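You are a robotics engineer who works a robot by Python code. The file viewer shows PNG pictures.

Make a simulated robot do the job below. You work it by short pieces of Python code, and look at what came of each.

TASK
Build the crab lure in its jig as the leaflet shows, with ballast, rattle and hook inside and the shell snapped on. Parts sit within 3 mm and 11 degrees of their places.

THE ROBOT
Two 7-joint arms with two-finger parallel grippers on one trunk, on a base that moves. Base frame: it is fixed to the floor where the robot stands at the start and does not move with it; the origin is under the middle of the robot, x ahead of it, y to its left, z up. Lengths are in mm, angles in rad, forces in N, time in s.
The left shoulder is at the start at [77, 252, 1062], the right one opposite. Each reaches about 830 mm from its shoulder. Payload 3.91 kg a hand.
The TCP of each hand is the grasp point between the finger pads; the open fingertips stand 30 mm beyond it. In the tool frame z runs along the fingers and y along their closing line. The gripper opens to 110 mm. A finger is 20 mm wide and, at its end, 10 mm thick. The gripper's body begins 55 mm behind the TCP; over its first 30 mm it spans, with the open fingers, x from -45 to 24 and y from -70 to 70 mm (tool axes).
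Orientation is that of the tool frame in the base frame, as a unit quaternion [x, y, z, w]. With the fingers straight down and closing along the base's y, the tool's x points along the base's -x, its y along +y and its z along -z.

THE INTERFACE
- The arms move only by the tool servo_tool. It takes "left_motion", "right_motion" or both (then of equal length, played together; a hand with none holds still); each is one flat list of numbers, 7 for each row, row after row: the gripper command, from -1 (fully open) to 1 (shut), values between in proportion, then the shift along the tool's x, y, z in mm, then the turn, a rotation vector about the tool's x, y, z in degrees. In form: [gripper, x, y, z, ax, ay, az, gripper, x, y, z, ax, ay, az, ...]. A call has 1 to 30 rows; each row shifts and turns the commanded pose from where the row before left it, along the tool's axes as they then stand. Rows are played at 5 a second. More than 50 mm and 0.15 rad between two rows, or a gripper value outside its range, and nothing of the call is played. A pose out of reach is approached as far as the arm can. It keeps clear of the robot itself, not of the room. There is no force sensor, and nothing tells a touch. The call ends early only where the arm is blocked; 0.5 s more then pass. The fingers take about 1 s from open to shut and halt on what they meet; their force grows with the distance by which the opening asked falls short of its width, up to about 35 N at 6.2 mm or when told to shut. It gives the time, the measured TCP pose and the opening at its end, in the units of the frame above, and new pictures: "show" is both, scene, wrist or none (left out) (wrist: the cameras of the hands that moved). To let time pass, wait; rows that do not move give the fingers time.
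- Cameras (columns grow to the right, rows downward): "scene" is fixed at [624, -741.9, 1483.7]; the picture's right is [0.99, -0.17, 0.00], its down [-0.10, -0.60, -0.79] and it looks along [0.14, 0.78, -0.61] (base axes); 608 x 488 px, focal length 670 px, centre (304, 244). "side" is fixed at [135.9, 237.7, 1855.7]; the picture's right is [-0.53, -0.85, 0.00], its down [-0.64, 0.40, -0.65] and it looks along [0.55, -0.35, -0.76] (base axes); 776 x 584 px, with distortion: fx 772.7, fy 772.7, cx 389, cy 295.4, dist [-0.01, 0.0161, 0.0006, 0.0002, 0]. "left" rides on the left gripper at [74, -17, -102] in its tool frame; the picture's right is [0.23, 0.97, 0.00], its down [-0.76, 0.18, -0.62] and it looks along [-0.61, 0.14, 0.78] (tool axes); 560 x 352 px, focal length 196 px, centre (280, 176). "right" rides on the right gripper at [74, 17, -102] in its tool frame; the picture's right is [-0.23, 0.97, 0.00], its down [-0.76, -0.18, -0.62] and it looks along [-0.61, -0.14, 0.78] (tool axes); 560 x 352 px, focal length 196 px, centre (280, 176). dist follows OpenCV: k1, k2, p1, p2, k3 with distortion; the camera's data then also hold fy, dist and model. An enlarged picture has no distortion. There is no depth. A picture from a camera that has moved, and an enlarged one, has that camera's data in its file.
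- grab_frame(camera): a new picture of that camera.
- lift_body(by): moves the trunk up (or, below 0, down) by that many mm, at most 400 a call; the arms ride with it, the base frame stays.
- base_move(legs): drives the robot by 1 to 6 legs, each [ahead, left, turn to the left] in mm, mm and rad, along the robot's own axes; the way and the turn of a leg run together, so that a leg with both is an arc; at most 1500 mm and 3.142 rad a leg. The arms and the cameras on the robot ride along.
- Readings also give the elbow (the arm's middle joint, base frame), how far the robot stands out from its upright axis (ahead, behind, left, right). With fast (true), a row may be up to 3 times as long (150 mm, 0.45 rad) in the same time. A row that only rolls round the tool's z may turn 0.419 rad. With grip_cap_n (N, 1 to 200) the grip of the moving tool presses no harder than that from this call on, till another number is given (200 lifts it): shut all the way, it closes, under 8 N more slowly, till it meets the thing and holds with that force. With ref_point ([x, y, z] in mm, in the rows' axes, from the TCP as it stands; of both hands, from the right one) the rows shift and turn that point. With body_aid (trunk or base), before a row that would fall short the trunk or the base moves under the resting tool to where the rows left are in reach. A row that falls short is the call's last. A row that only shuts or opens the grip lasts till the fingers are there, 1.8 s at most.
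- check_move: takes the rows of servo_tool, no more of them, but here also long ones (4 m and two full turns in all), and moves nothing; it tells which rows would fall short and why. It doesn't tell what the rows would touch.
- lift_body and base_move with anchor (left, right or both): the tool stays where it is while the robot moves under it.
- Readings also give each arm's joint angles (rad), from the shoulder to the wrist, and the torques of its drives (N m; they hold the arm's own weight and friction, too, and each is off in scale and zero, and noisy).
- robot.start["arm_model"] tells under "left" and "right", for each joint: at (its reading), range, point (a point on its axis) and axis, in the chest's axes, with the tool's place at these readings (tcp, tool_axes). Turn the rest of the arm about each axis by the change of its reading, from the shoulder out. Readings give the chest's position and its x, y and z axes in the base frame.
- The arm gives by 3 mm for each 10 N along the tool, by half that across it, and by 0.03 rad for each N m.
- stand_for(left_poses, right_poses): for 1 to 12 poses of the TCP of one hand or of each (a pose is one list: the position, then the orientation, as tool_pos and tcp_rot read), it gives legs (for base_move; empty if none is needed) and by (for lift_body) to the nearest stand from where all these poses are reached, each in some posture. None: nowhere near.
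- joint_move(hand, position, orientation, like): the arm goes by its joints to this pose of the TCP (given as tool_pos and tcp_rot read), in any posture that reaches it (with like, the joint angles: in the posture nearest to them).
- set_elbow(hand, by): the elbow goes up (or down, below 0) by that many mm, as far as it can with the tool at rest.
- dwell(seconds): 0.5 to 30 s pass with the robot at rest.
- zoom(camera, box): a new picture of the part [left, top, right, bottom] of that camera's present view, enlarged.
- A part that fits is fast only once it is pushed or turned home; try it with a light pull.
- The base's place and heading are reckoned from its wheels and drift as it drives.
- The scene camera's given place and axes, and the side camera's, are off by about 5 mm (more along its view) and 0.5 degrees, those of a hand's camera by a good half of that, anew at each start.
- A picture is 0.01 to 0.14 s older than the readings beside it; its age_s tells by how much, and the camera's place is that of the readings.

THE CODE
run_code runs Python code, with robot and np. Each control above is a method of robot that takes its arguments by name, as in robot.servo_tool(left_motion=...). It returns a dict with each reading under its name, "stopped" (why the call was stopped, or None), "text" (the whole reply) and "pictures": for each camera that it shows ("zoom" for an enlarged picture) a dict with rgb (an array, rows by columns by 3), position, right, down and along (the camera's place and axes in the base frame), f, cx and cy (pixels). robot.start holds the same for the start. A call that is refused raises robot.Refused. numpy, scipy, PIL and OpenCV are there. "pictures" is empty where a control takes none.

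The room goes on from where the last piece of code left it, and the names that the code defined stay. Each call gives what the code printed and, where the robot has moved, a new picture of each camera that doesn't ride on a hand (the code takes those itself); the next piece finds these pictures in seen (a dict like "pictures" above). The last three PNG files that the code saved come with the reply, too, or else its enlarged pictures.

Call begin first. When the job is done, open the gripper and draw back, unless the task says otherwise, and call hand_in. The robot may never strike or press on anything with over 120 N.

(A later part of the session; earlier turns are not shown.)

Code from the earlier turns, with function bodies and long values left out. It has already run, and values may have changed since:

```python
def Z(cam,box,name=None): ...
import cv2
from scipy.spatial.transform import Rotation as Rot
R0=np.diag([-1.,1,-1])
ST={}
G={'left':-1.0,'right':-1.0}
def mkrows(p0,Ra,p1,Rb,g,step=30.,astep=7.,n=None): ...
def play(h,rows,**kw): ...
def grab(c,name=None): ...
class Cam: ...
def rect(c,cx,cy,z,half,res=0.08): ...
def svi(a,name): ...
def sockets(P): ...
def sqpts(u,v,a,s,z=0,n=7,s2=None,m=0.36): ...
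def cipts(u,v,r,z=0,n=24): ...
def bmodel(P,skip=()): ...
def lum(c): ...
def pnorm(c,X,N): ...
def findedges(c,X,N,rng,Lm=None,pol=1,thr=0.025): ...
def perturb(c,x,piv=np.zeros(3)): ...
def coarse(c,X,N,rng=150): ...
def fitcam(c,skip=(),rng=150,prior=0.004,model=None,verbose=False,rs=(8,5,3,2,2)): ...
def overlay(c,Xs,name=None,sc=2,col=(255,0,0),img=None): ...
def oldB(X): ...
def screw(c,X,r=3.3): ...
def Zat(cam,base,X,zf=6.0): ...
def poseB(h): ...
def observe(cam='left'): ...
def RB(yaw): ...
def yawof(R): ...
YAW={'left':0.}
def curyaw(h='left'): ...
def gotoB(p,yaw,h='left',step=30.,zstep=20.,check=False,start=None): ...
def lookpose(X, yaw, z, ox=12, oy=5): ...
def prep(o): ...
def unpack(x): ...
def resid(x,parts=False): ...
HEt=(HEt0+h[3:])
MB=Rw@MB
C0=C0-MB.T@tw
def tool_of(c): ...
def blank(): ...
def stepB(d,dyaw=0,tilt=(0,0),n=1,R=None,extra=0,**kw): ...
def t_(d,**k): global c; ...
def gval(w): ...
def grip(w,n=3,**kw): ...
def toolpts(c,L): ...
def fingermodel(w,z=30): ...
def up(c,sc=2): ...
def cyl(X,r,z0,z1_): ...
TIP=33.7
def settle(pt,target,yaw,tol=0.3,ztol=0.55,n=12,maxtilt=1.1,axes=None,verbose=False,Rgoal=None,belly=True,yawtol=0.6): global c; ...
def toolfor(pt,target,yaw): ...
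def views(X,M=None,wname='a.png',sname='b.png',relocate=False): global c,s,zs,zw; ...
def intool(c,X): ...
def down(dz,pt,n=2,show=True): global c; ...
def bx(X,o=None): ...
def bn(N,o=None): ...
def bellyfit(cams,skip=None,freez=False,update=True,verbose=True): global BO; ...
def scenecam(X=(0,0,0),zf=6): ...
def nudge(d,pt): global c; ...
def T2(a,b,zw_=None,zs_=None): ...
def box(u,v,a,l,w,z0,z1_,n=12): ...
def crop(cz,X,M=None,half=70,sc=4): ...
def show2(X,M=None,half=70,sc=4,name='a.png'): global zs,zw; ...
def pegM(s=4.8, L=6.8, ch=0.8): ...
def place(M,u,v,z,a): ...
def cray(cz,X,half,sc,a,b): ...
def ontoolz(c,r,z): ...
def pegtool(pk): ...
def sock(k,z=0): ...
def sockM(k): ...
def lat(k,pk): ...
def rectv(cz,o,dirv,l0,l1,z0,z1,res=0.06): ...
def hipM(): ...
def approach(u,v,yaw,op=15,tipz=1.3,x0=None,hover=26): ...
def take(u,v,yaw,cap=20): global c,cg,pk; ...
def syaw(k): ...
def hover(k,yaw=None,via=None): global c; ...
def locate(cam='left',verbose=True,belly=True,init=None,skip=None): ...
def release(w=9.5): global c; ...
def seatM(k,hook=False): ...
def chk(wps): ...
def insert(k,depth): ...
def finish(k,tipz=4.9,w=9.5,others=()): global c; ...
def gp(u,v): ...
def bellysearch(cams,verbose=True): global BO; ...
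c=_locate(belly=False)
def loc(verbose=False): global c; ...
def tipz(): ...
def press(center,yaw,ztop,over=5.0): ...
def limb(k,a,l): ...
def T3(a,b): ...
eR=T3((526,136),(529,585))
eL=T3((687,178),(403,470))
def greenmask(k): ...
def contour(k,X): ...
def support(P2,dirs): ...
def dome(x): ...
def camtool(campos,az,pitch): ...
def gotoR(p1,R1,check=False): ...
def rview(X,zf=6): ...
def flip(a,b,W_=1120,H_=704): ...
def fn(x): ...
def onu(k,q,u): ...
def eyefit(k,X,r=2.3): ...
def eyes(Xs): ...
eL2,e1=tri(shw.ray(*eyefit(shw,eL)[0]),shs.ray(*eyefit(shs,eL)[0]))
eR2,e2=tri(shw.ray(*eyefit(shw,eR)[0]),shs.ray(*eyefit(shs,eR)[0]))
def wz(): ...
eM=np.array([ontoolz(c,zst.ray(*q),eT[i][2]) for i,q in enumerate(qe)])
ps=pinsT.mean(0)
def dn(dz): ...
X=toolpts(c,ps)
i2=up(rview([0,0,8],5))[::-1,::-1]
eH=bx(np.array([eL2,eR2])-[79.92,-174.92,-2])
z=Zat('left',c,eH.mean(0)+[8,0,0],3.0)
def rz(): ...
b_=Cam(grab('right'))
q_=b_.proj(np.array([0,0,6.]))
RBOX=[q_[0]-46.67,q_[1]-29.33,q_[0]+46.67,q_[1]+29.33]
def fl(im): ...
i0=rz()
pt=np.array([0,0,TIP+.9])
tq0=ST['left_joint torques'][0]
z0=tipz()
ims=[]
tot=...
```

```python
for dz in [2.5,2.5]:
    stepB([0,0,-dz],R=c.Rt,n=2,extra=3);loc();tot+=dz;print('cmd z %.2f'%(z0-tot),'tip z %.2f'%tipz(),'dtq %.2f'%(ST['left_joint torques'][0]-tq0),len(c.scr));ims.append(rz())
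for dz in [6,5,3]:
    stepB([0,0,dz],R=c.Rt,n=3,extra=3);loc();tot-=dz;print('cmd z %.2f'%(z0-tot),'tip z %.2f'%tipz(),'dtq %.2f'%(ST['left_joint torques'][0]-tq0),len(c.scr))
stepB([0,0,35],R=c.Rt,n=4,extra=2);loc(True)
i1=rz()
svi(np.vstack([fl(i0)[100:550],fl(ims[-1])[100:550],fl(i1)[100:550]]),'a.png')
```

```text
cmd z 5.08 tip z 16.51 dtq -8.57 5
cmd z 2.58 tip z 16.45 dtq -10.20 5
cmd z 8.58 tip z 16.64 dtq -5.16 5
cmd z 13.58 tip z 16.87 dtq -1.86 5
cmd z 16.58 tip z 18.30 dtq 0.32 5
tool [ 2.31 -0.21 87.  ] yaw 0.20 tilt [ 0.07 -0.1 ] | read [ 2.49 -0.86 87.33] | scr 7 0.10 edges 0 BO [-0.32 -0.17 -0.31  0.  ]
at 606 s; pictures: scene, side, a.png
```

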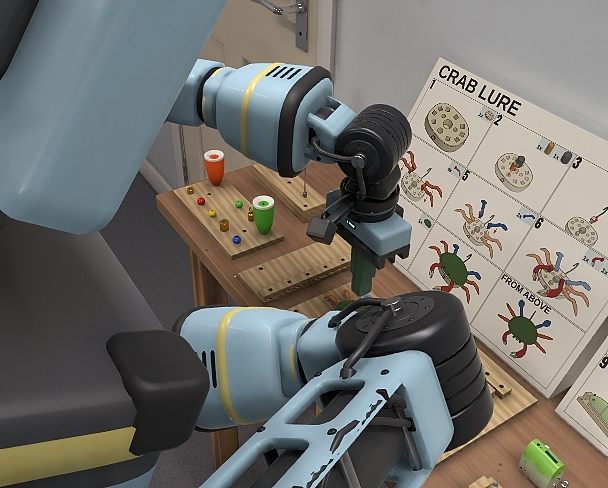

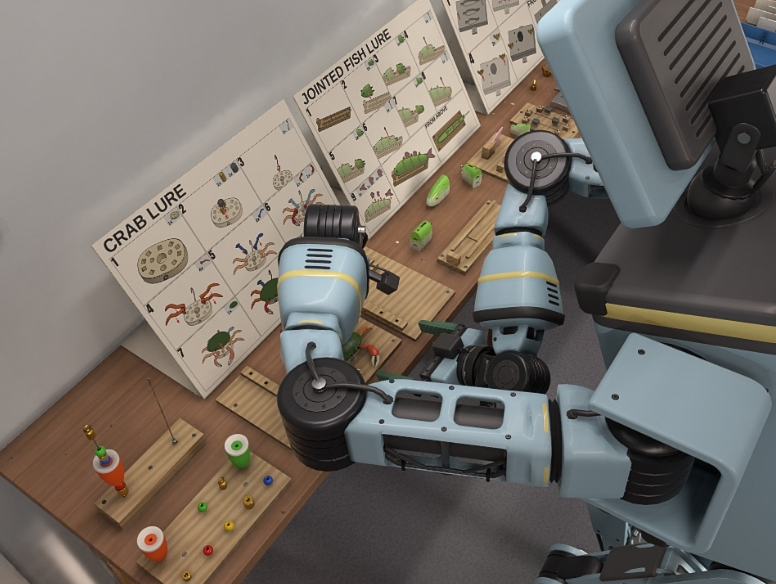

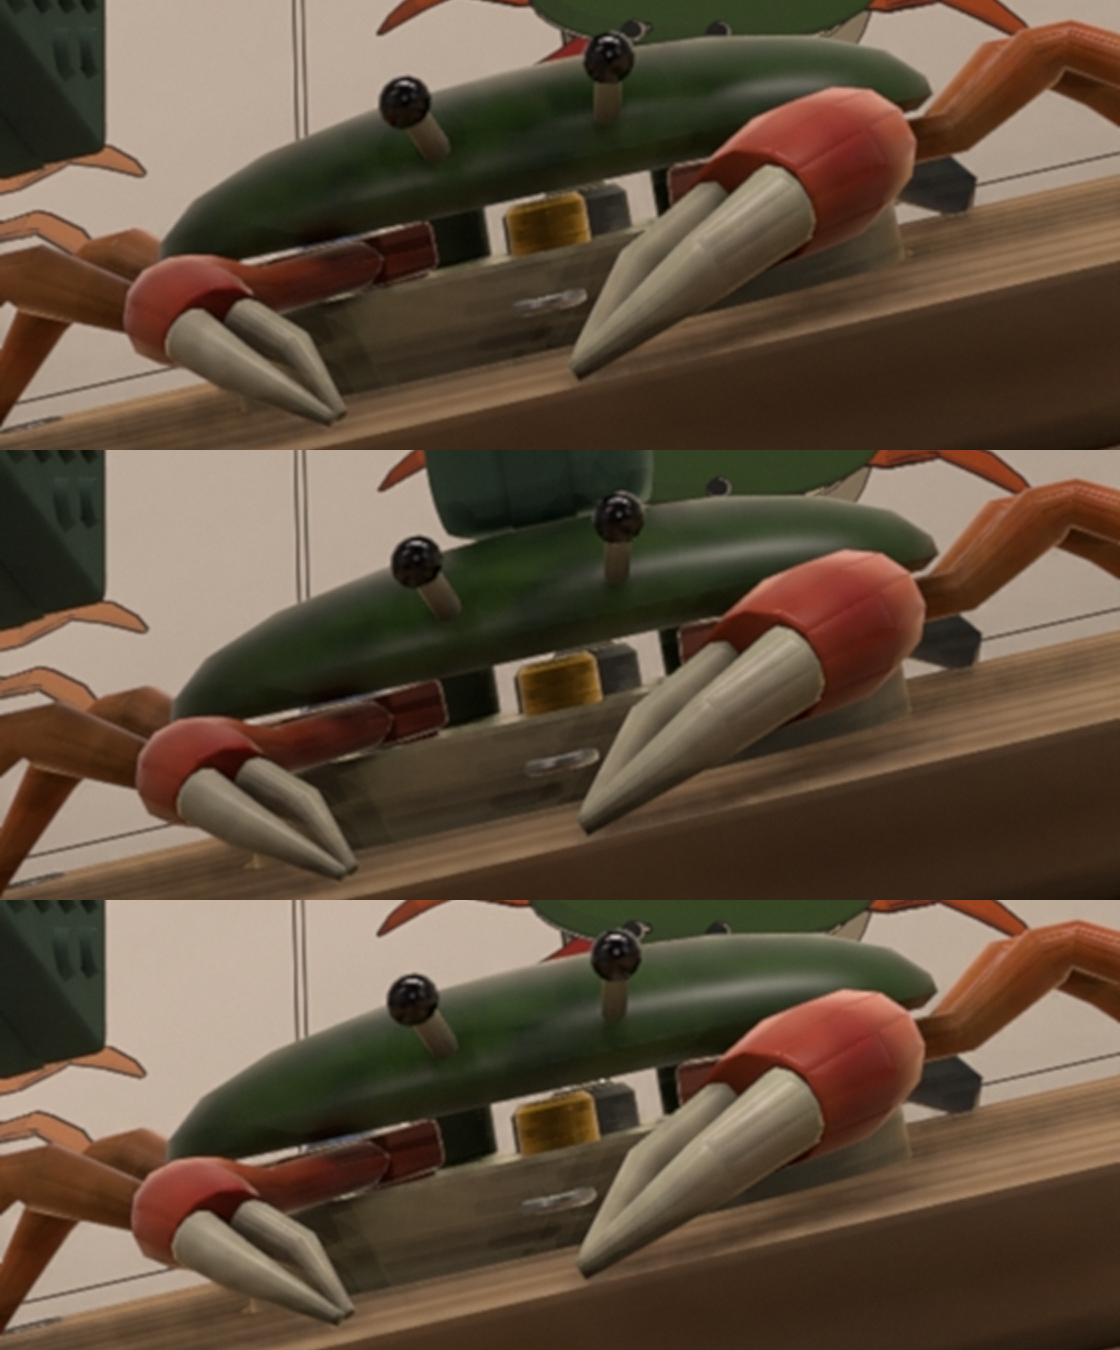

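```python
gotoB([20,30,130],0)
pa,Ra_=camtool([-215,-185,70],0,62);pb,Rb_=camtool([-165,-235,118],8,55)
for p_,R_ in[(pa,Ra_),(pb,Rb_),([-110,-400,150],RB(0)),([-200,-480,140],RB(0))]:
    p0,Rq=poseB('right');rows=mkrows(p0,Rq,np.array(p_,float),R_,G['right'],25,6)
    t=robot.check_move(right_motion=[x for r_ in rows[:30] for x in r_])['text'];print(t)
    if 'every row' not in t: break
    gotoR(p_,R_);print(poseB('right')[0],ST['right_joint angles'])
loc(True)
zs=scenecam([0,0,5]);svi(up(zs),'a.png')
zw=Zat('left',c,np.array([-5,0,5.]),3.5);svi(up(zw),'b.png')
```

```text
every row is in reach
[ -90.17 -201.67   84.47] [2.171, 0.11, -2.307, 2.234, -2.721, 1.669, -0.71]
every row is in reach
[ -39.95 -233.98  119.23] [2.346, 0.356, -2.323, 2.227, -2.714, 1.236, -0.946]
every row is in reach
[-112.02 -399.37  152.88] [2.496, 0.918, -2.142, 2.108, -1.388, 1.29, -2.061]
every row is in reach
[-200.43 -479.01  138.69] [2.498, 1.368, -2.11, 2.389, -1.539, 1.471, -2.147]
tool [ 19.64  29.41 130.6 ] yaw 0.20 tilt [-0.1 -0.2] | read [ 20.36  30.3  130.63] | scr 6 0.21 edges 0 BO [-0.32 -0.17 -0.31  0.  ]
at 614 s; pictures: scene, side, a.png, b.png
```

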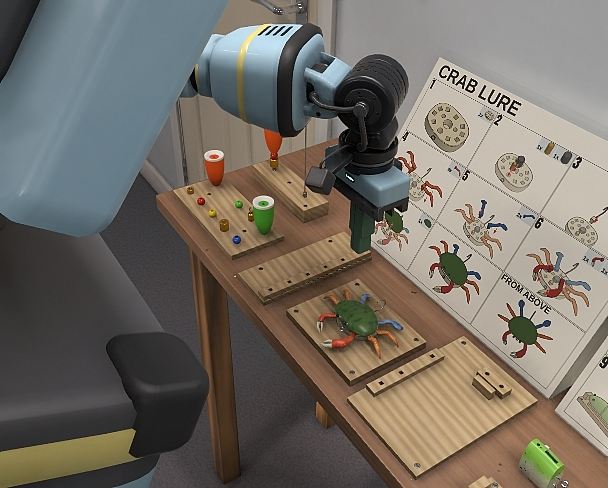

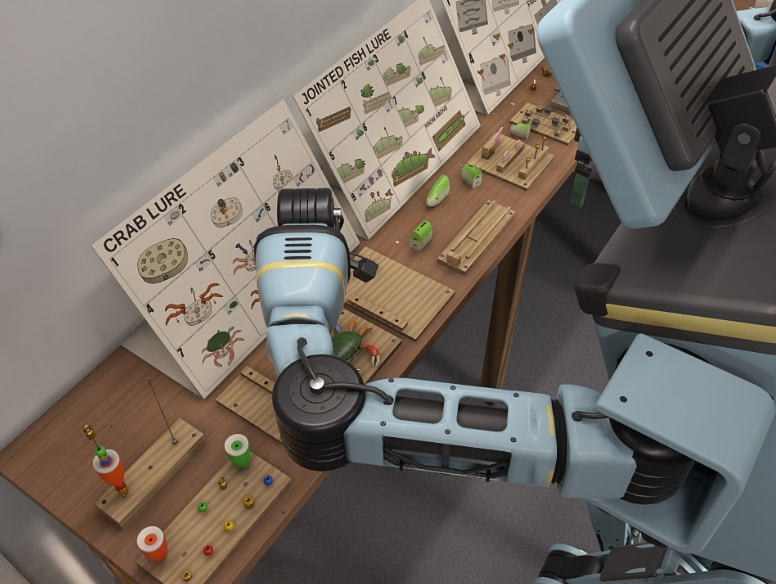

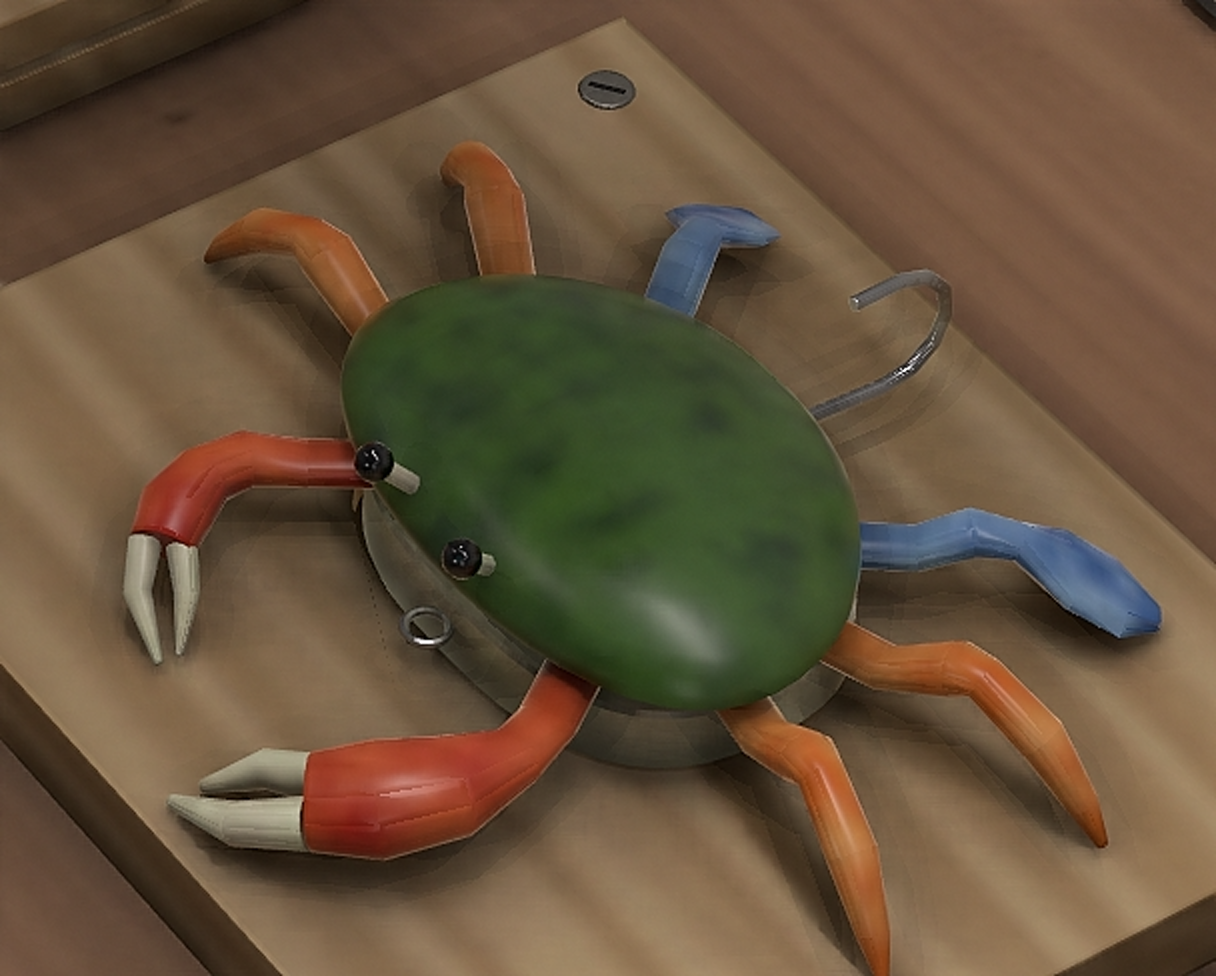

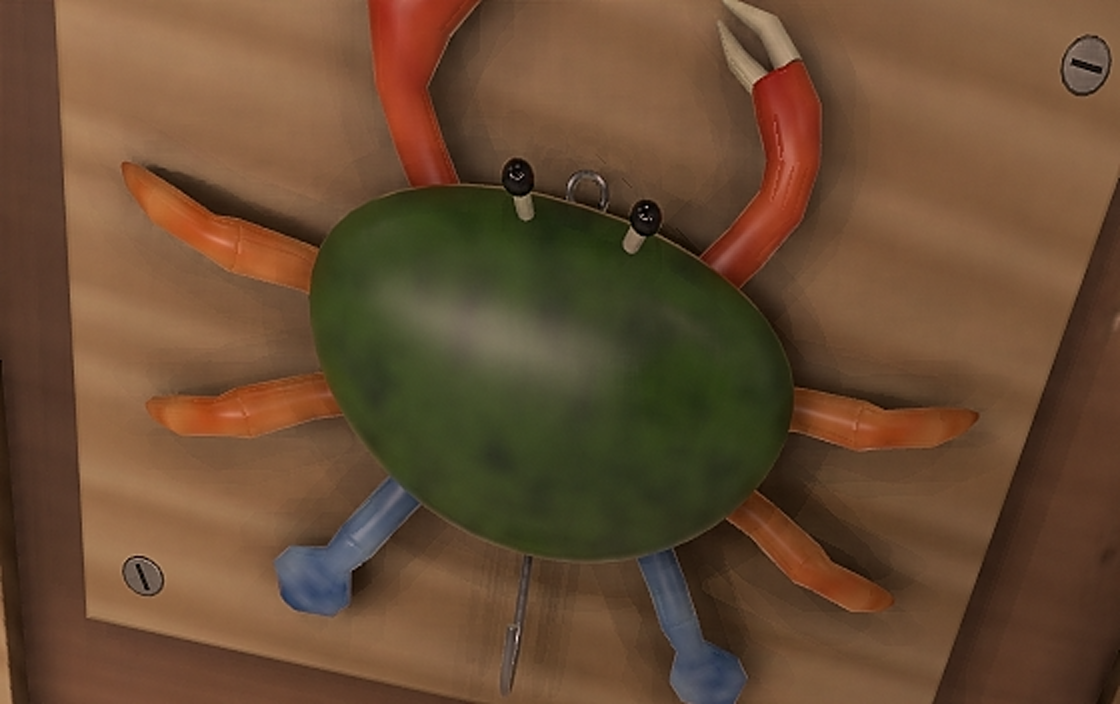

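```python
eRn=T3((517,177),(461,558));eLn=T3((646,217),(374,463));print('on stand',eR,eL)
im=rect(zw,0,0,6.5,60,0.12);n=im.shape[0]
for u in range(-20,21,5): cv2.line(im,(0,int(n/2-u/.12)),(n,int(n/2-u/.12)),(255,255,255) if u==0 else (110,110,110),1)
for v in (-46,-36,0,36,46): cv2.line(im,(int(n/2-v/.12),0),(int(n/2-v/.12),n),(110,110,110),1)
svi(im,'a.png')
```

```text
[-27.01  -8.39  15.22] [0.11, 0.11]
[-26.37   9.26  14.92] [0.01, 0.01]
on stand [  52.88 -183.87   12.85] [  52.78 -166.27   12.99]
at 614 s; pictures: a.png
```

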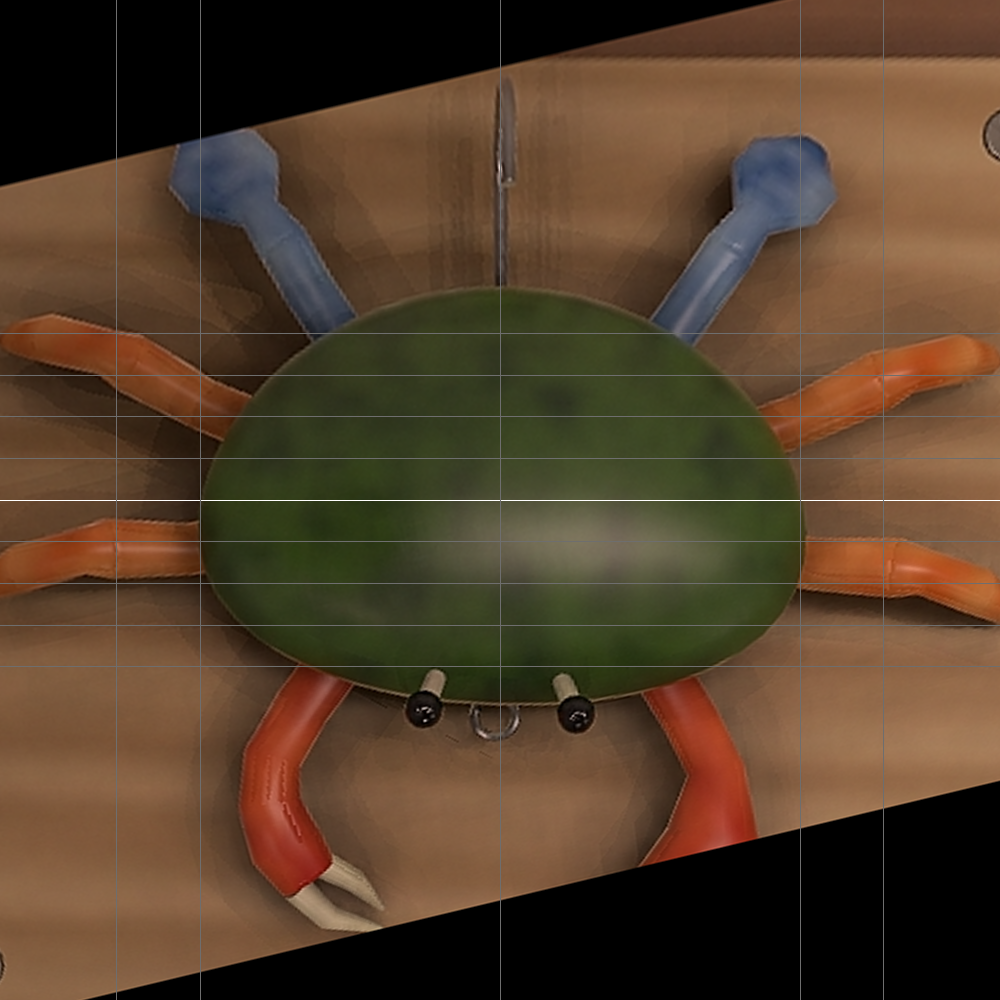

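```python
_poseB=poseB
def poseB(h):
    p,R=_poseB(h)
    if h=='left': p=p-np.array([0,0,3.7])-3.7*R[:,2]
    return p,R
Rp=Rot.from_euler('z',-1.5,degrees=True).as_matrix()@Rot.from_euler('y',-40,degrees=True).as_matrix()@R0
cp=np.array([9.7,0,TIP+.5])
def gotoL(p1,R1,check=False,step=20):
    p0,Ra=poseB('left');off=np.array([0,0,3.7]);rows=mkrows(p0+Ra@off,Ra,np.array(p1,float)+R1@off,R1,G['left'],step,5)
    if check:
        t=robot.check_move(left_motion=[x for r_ in rows[:30] for x in r_])['text'];print(t);return 'every row' in t
    return play('left',rows+[[G['left'],0,0,0,0,0,0]]*2)
grip(84,3)
p1=np.array([3,-0.2,55])-Rp@cp;print(p1,p1+Rp@HEt)
if gotoL(p1,Rp,True):
    gotoL(p1,Rp);loc(True);print(toolpts(c,cp),ST['left_joint angles'],MB@(np.array(ST['left_elbow'])-C0))
    gotoL(p1-[0,0,52],Rp,True)
svi(c.img,'a.png')
```

```text
[-11.55   0.18  87.43] [-134.8   -12.72  118.11]
every row is in reach
tool [-13.62   1.15  86.05] yaw -1.38 tilt [ -1.32 -40.01] | read [-12.85   1.24  87.17] | scr 5 0.15 edges 0 BO [-0.32 -0.17 -0.31  0.  ]
[ 0.94  0.58 53.62] [1.84, 0.703, -1.698, 2.086, -2.491, 1.335, -1.628] [-209.92  298.88  281.3 ]
every row is in reach
at 617 s; pictures: scene, side, a.png
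```

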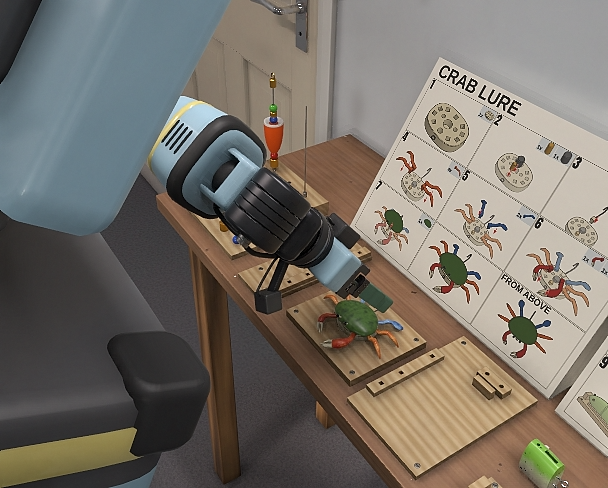

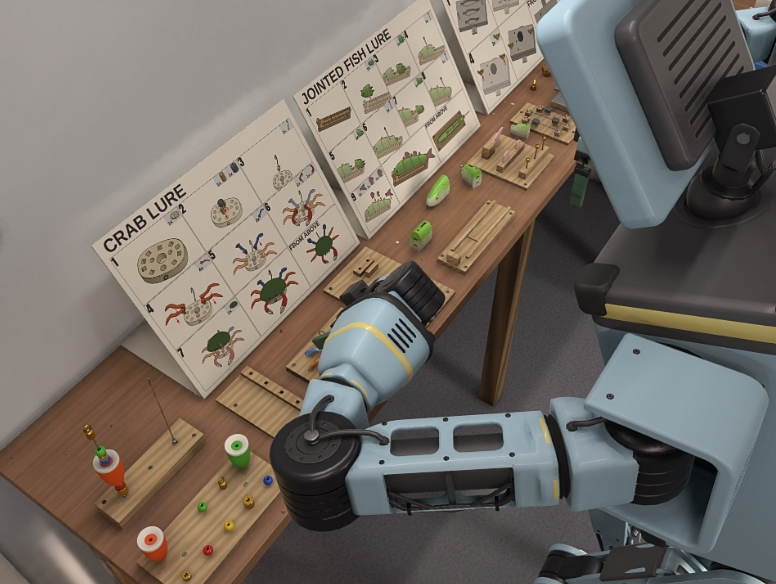

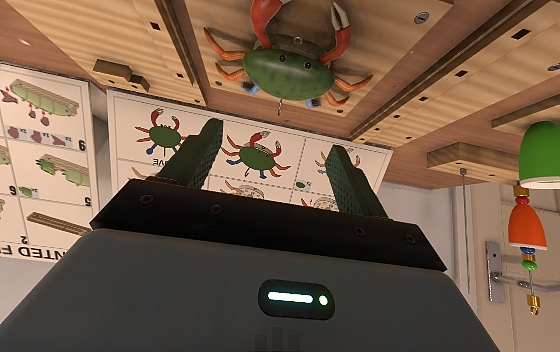

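```python
grip(79,3)
settle(cp,[3,-0.2,30],0,tol=.9,maxtilt=.5,belly=False,Rgoal=Rp)
settle(cp,[3,-0.2,14],0,tol=.7,maxtilt=.5,belly=False,Rgoal=Rp)
tq0=ST['left_joint torques'][0]
stepB([0,0,-6],R=c.Rt,n=3,extra=3);loc();print(toolpts(c,cp),len(c.scr),ST['left_joint torques'][0]-tq0)
X=toolpts(c,cp);stepB(np.array([3,-0.2,3.6])-X,R=c.Rt,n=3,extra=3);loc();print(toolpts(c,cp),len(c.scr),ST['left_joint torques'][0]-tq0)
zs=scenecam([0,0,5]);svi(up(zs),'a.png')
zw=Zat('left',c,np.array([-5,0,5.]),3);svi(up(zw)[::-1,::-1],'b.png')
```

```text
settled after 1 err [ 0.03  0.01 -0.2 ] rot [0.28 0.04 0.17] scr 4 0.37 edges 0
not settled
settled after 11 err [ 0.2   1.59 -0.73] rot [-0.02  0.07  0.18] scr 2 0.01 edges 0
[ 2.67 -0.6   8.5 ] 2 0.3800000000000008
[ 2.7  -0.61  3.76] 3 0.2900000000000009
at 633 s; pictures: scene, side, a.png, b.png
```

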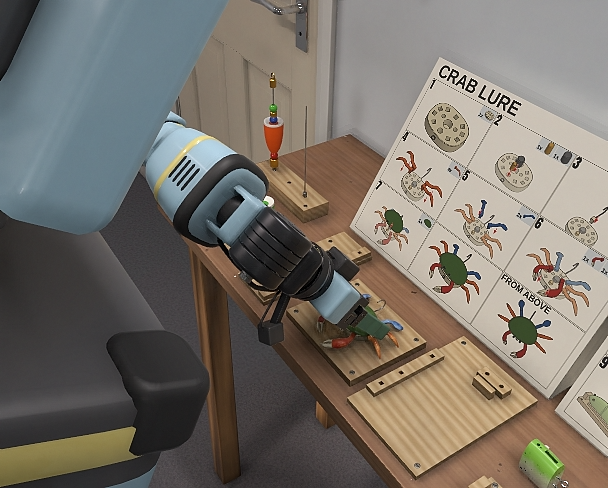

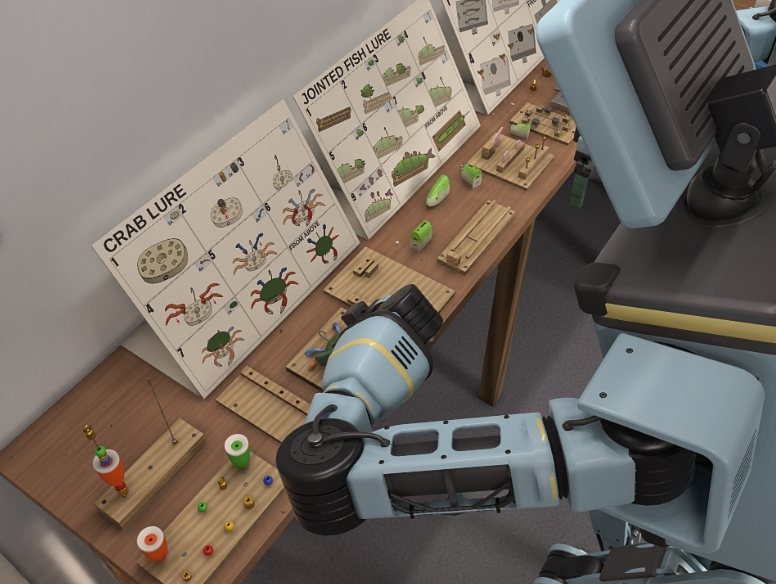

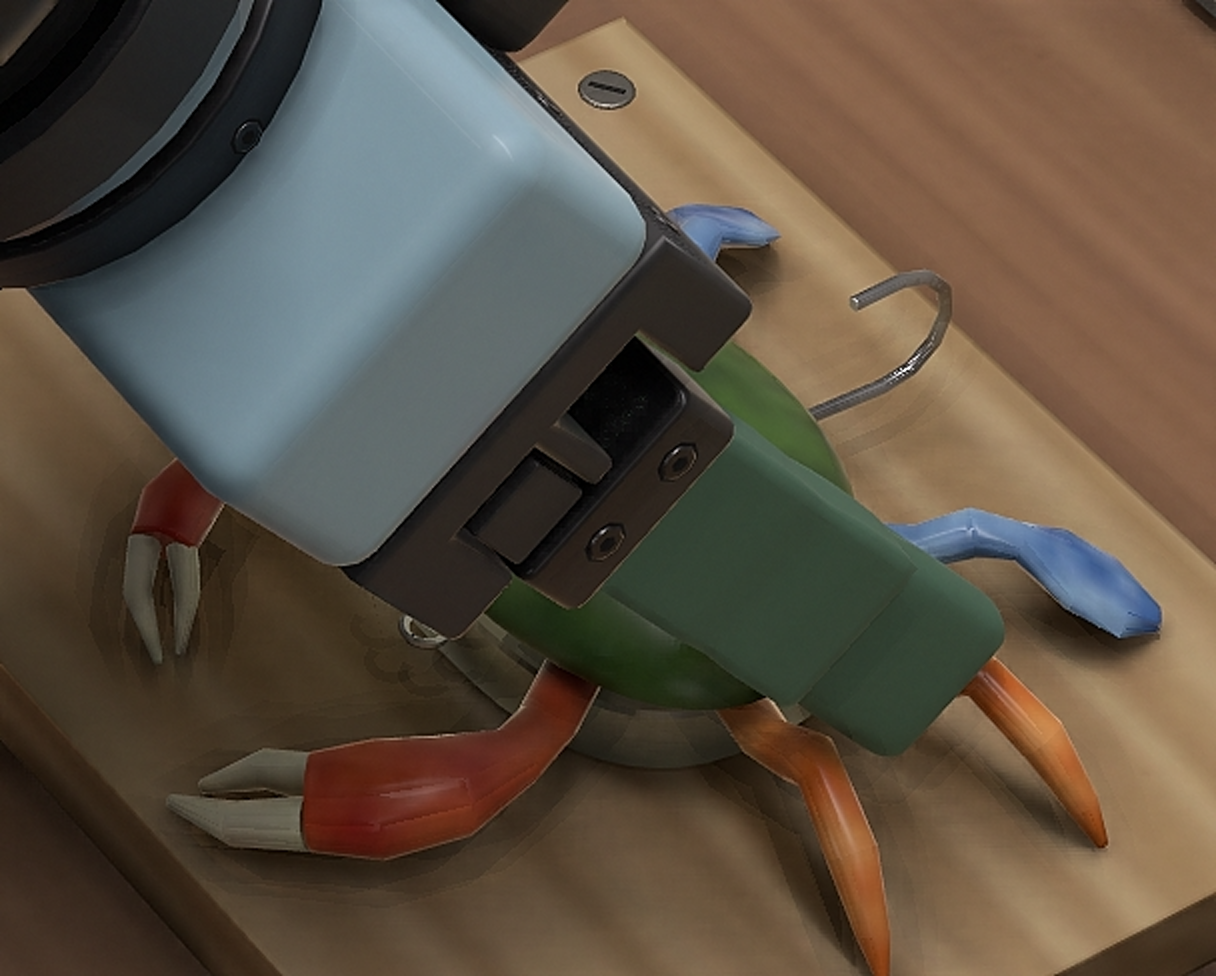

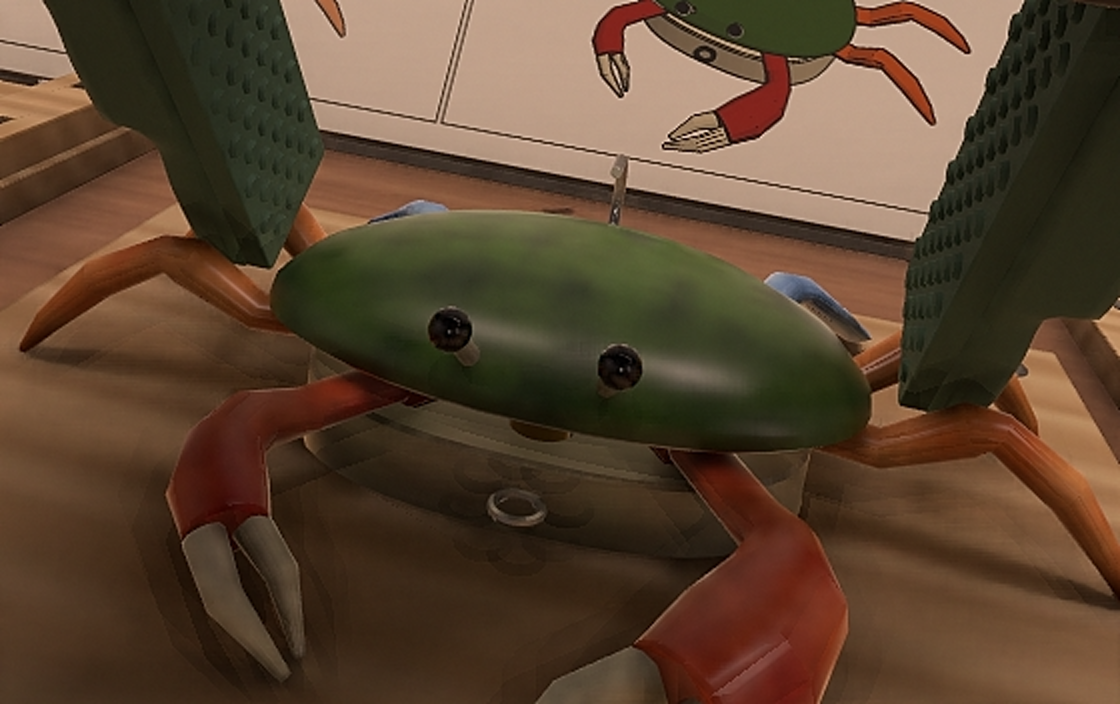

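```python
b_=c.copy();q_=b_.proj(np.array([-10,0,5.]));LB=[q_[0]-80,q_[1]-50.3,q_[0]+80,q_[1]+50.3]
def lz(): return fl(Z('left',LB)['rgb'])
print(grip(55,6,grip_cap_n=7));loc();print(toolpts(c,cp))
j0=lz();s0=scenecam([0,0,5]).img
w=ST['left_gripper_width']
if w>64:
    stepB([0,0,2.5],R=c.Rt,n=3,extra=3);loc();print(toolpts(c,cp),ST['left_gripper_width'],ST['left_joint torques'][0]-tq0)
j1=lz();s1=scenecam([0,0,5]).img
svi(np.vstack([j0[80:],j1[80:]]),'a.png');svi(np.hstack([s0,s1]),'b.png')
```

```text
70.5
[ 2.73 -0.57  3.67]
[ 2.85 -0.6   5.83] 70.5 0.13000000000000078
at 636 s; pictures: scene, side, a.png, b.png
```

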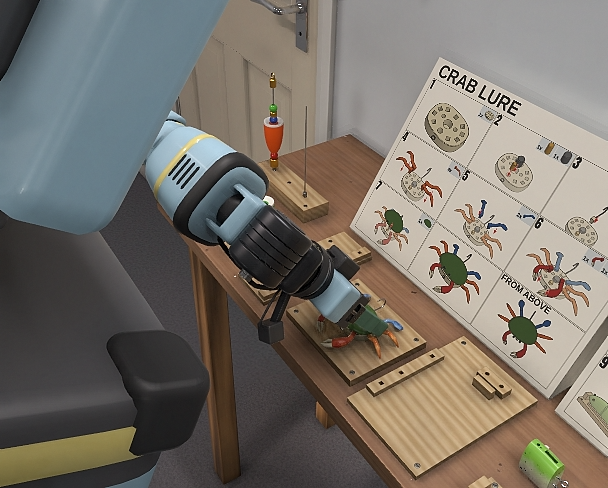

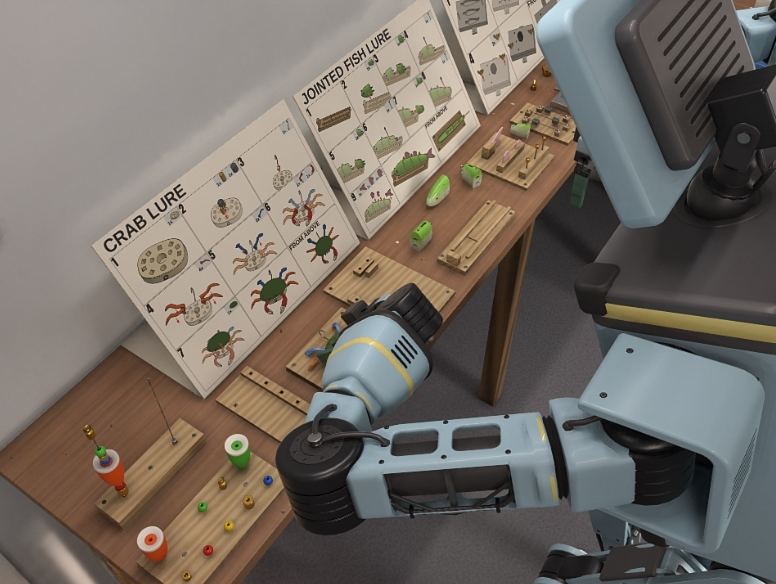

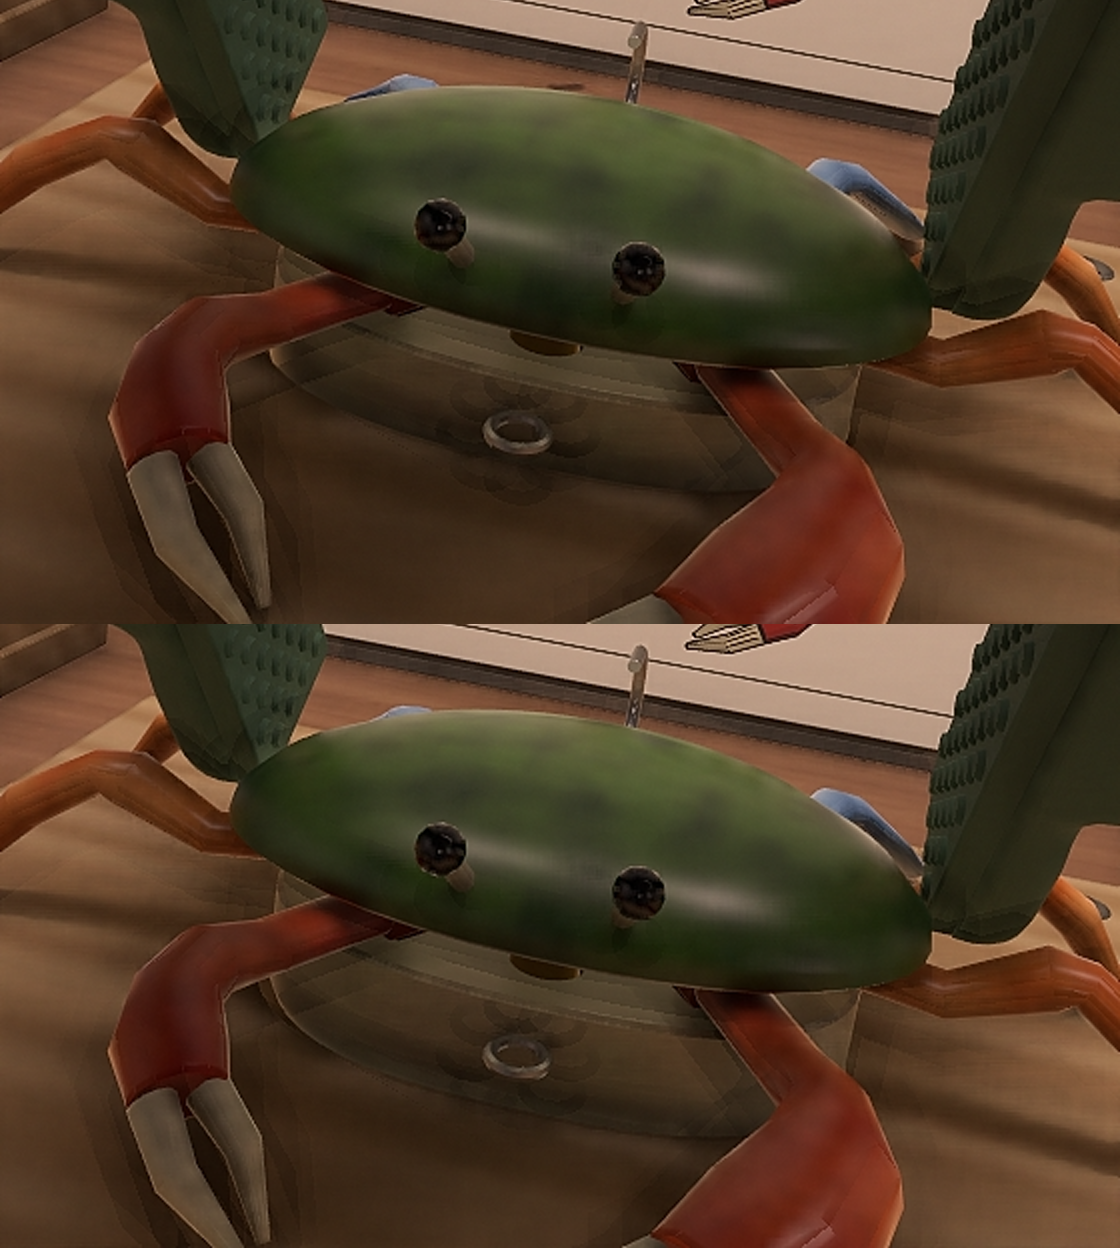

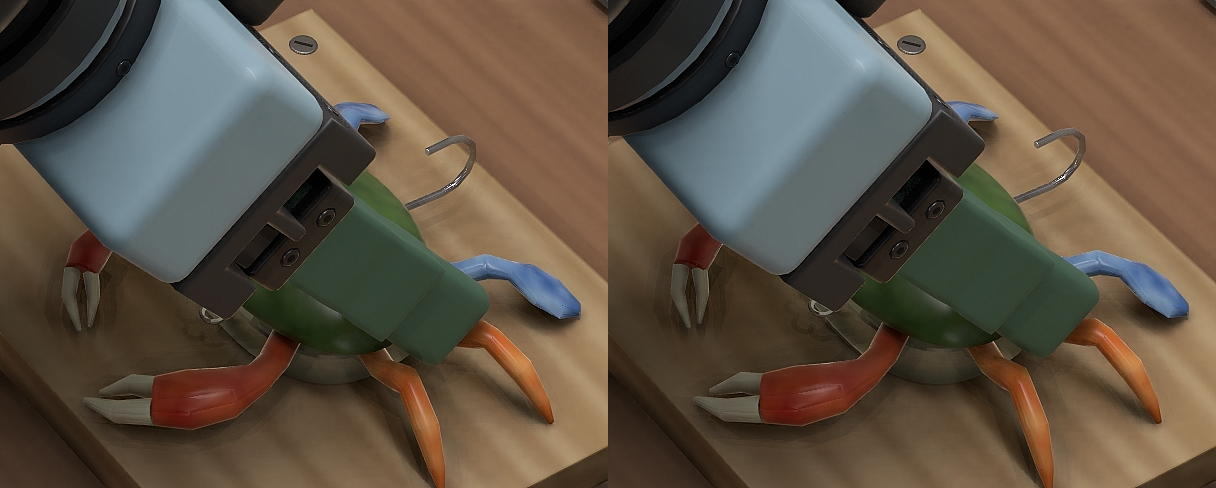

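```python
stepB([0,0,-3],R=c.Rt,n=4,extra=3);loc();print(toolpts(c,cp),ST['left_joint torques'][0]-tq0)
print(grip(79,4))
stepB([0,0,12],R=c.Rt,n=4);stepB([0,0,50],R=c.Rt,n=4,extra=1)
p1=np.array([20,30,130.])
if gotoL(p1,RB(0),True): gotoL(p1,RB(0))
YAW['left']=0;grip(110,3);loc(True)
zs=scenecam([0,0,5]);svi(up(zs),'a.png')
zw=Zat('left',c,np.array([-5,0,5.]),3.0);svi(up(zw),'b.png')
```

```text
[ 2.69 -0.46  3.62] -0.35999999999999943
78.5
every row is in reach
tool [ 20.91  30.82 129.2 ] yaw -0.02 tilt [0.08 0.37] | read [ 20.95  31.35 128.93] | scr 4 0.06 edges 0 BO [-0.32 -0.17 -0.31  0.  ]
at 645 s; pictures: scene, side, a.png, b.png
```

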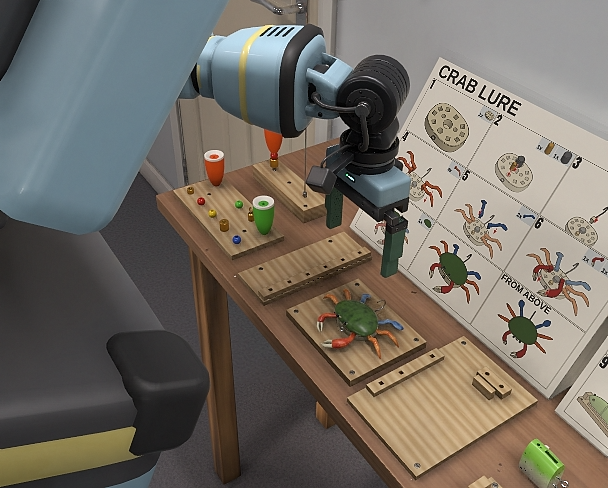

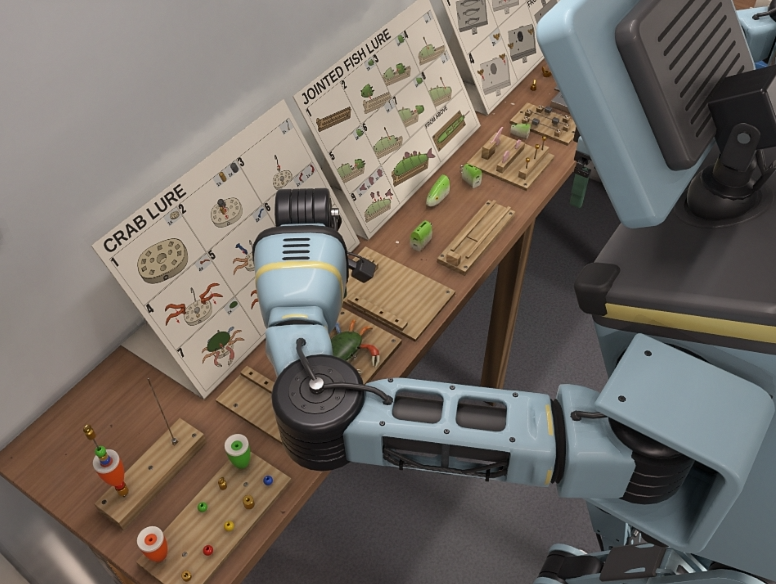

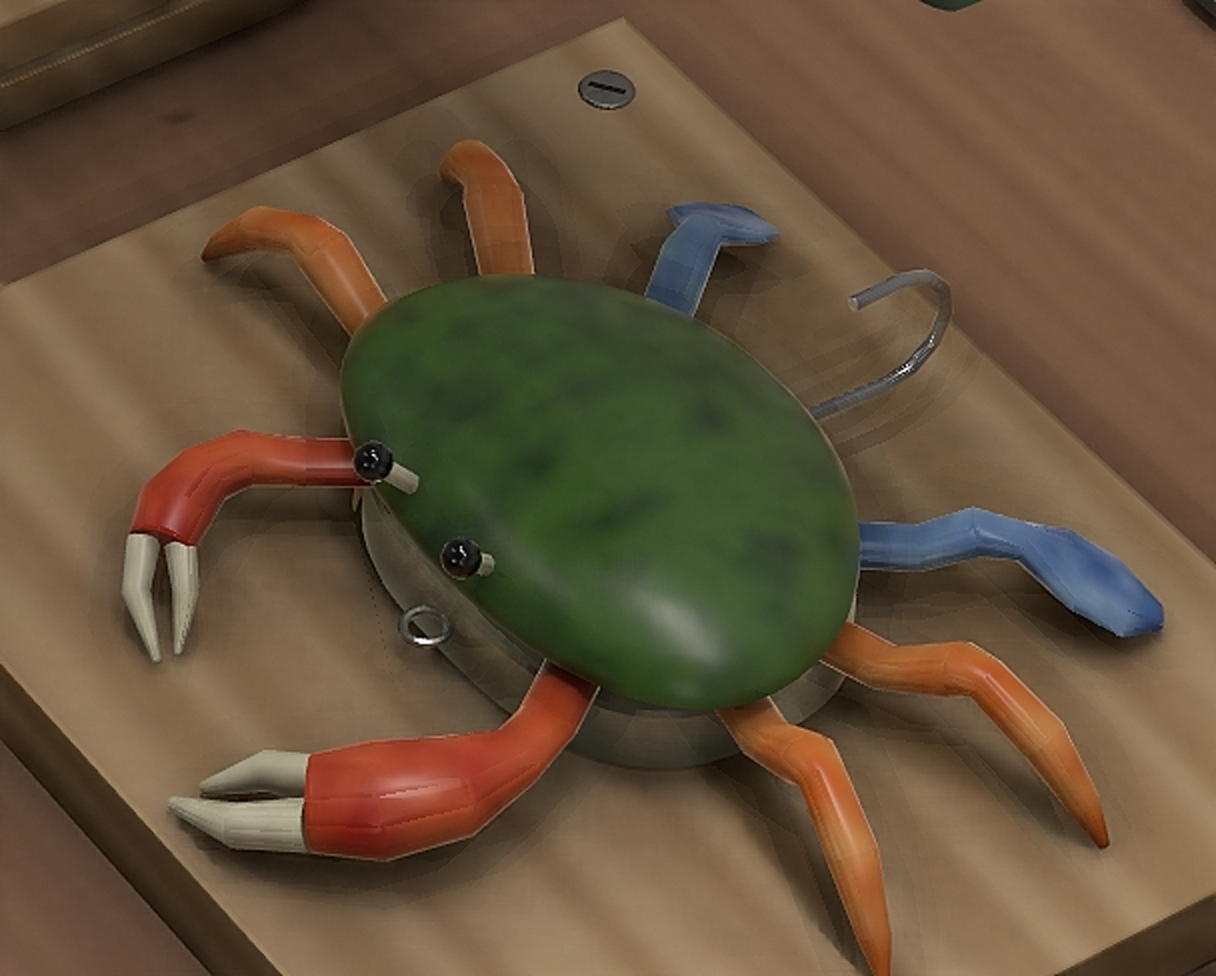

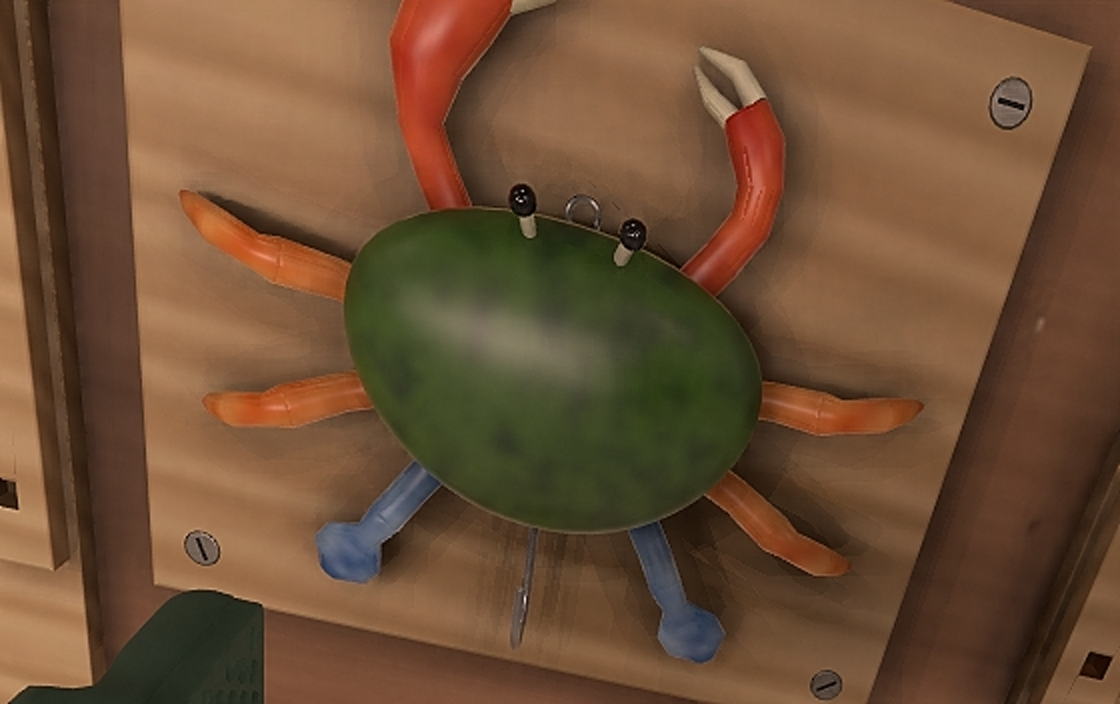

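```python
r=gotoB([-60,60,200],0)
print(r['stopped'] if isinstance(r,dict) else r)
r=robot.dwell(seconds=2)
print(r['text'][:1500])
try:
    print(scenecam([0,0,5]))
except Exception as e:
    print('err',e)
```

```text
None
t: 648.0
left_tool_pos: [744.1, -76.1, 1034.6]
left_tcp_rot: [-0.202, 0.979, -0.001, 0.001]
left_gripper_width: 109.5
left_joint angles: [2.07, 0.777, -1.496, 1.868, -1.477, 1.676, -2.046]
left_joint torques: [14.46, 0.08, 6.47, -1.22, -0.2, 0.11, 0.2]
left_elbow: [490.2, 95.1, 1187.0]
right_tool_pos: [829.1, -626.4, 973.7]
right_tcp_rot: [-0.202, 0.979, -0.001, 0.002]
right_gripper_width: 109.9
right_joint angles: [2.487, 1.363, -2.117, 2.384, -1.545, 1.463, -2.145]
right_joint torques: [8.43, -4.99, 6.59, -0.11, 0.08, 0.03, 0.06]
right_elbow: [748.2, -922.6, 1194.3]
trunk travel left (down, up): [-424.0, 90.0]
robot x, y, heading: [386.6, -456.1, 0.413]
stands out: [529.0, 280.0, 531.0, 643.0]
chest position: [421.7, -440.3, 1173.0]
chest axes: [[0.8385, 0.364, -0.4055], [-0.3981, 0.9173, 0.0], [0.3719, 0.1614, 0.9141]]
<Cam object at 0x7f78b2f5d2e0>
at 648 s; pictures: scene, side, 3905_zoom.png
```

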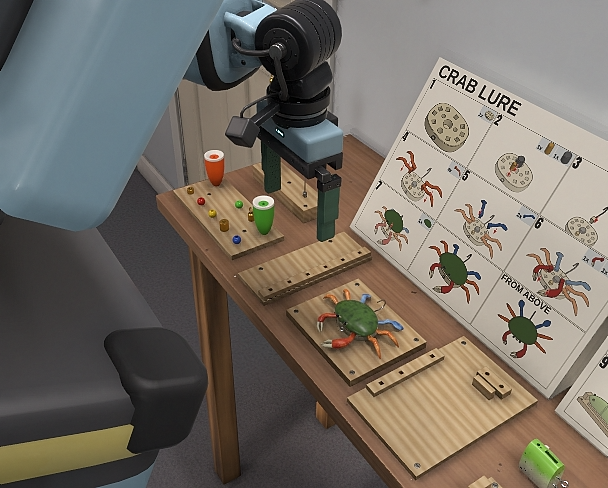

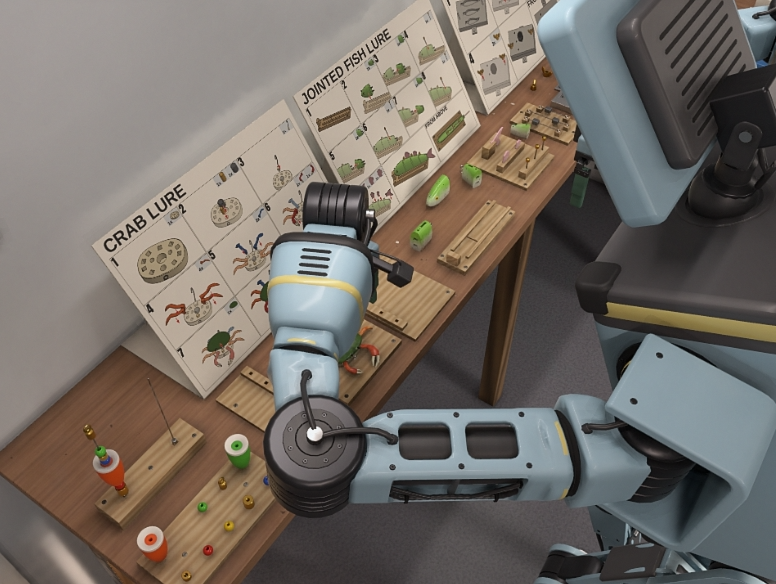

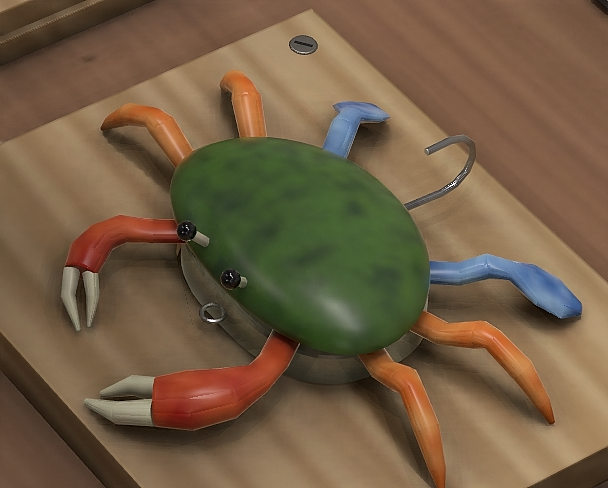

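```python
r=robot.zoom(camera='scene',box=[470,262,600,372])
r=robot.zoom(camera='scene',box=[280,240,600,400])
```

```text
at 648 s; pictures: 3907_zoom.png, 3908_zoom.png
```

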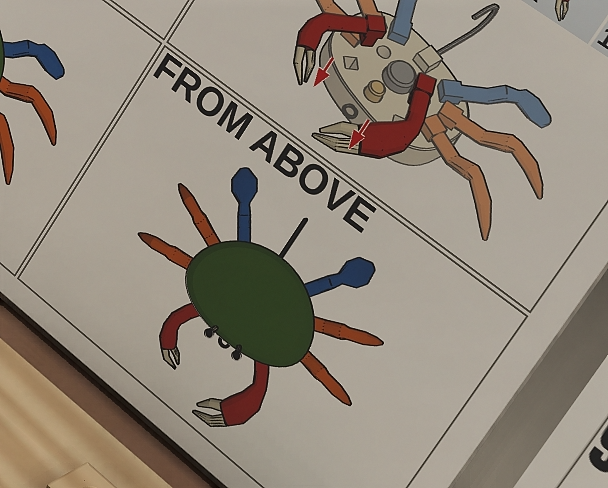

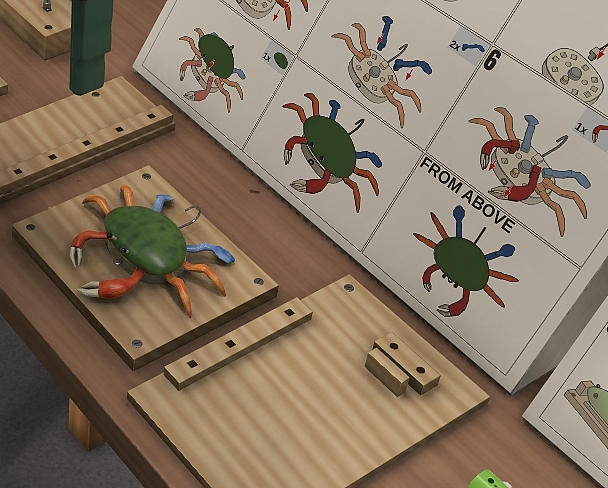

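Request:
hand_in()

```text
Handed in.
```

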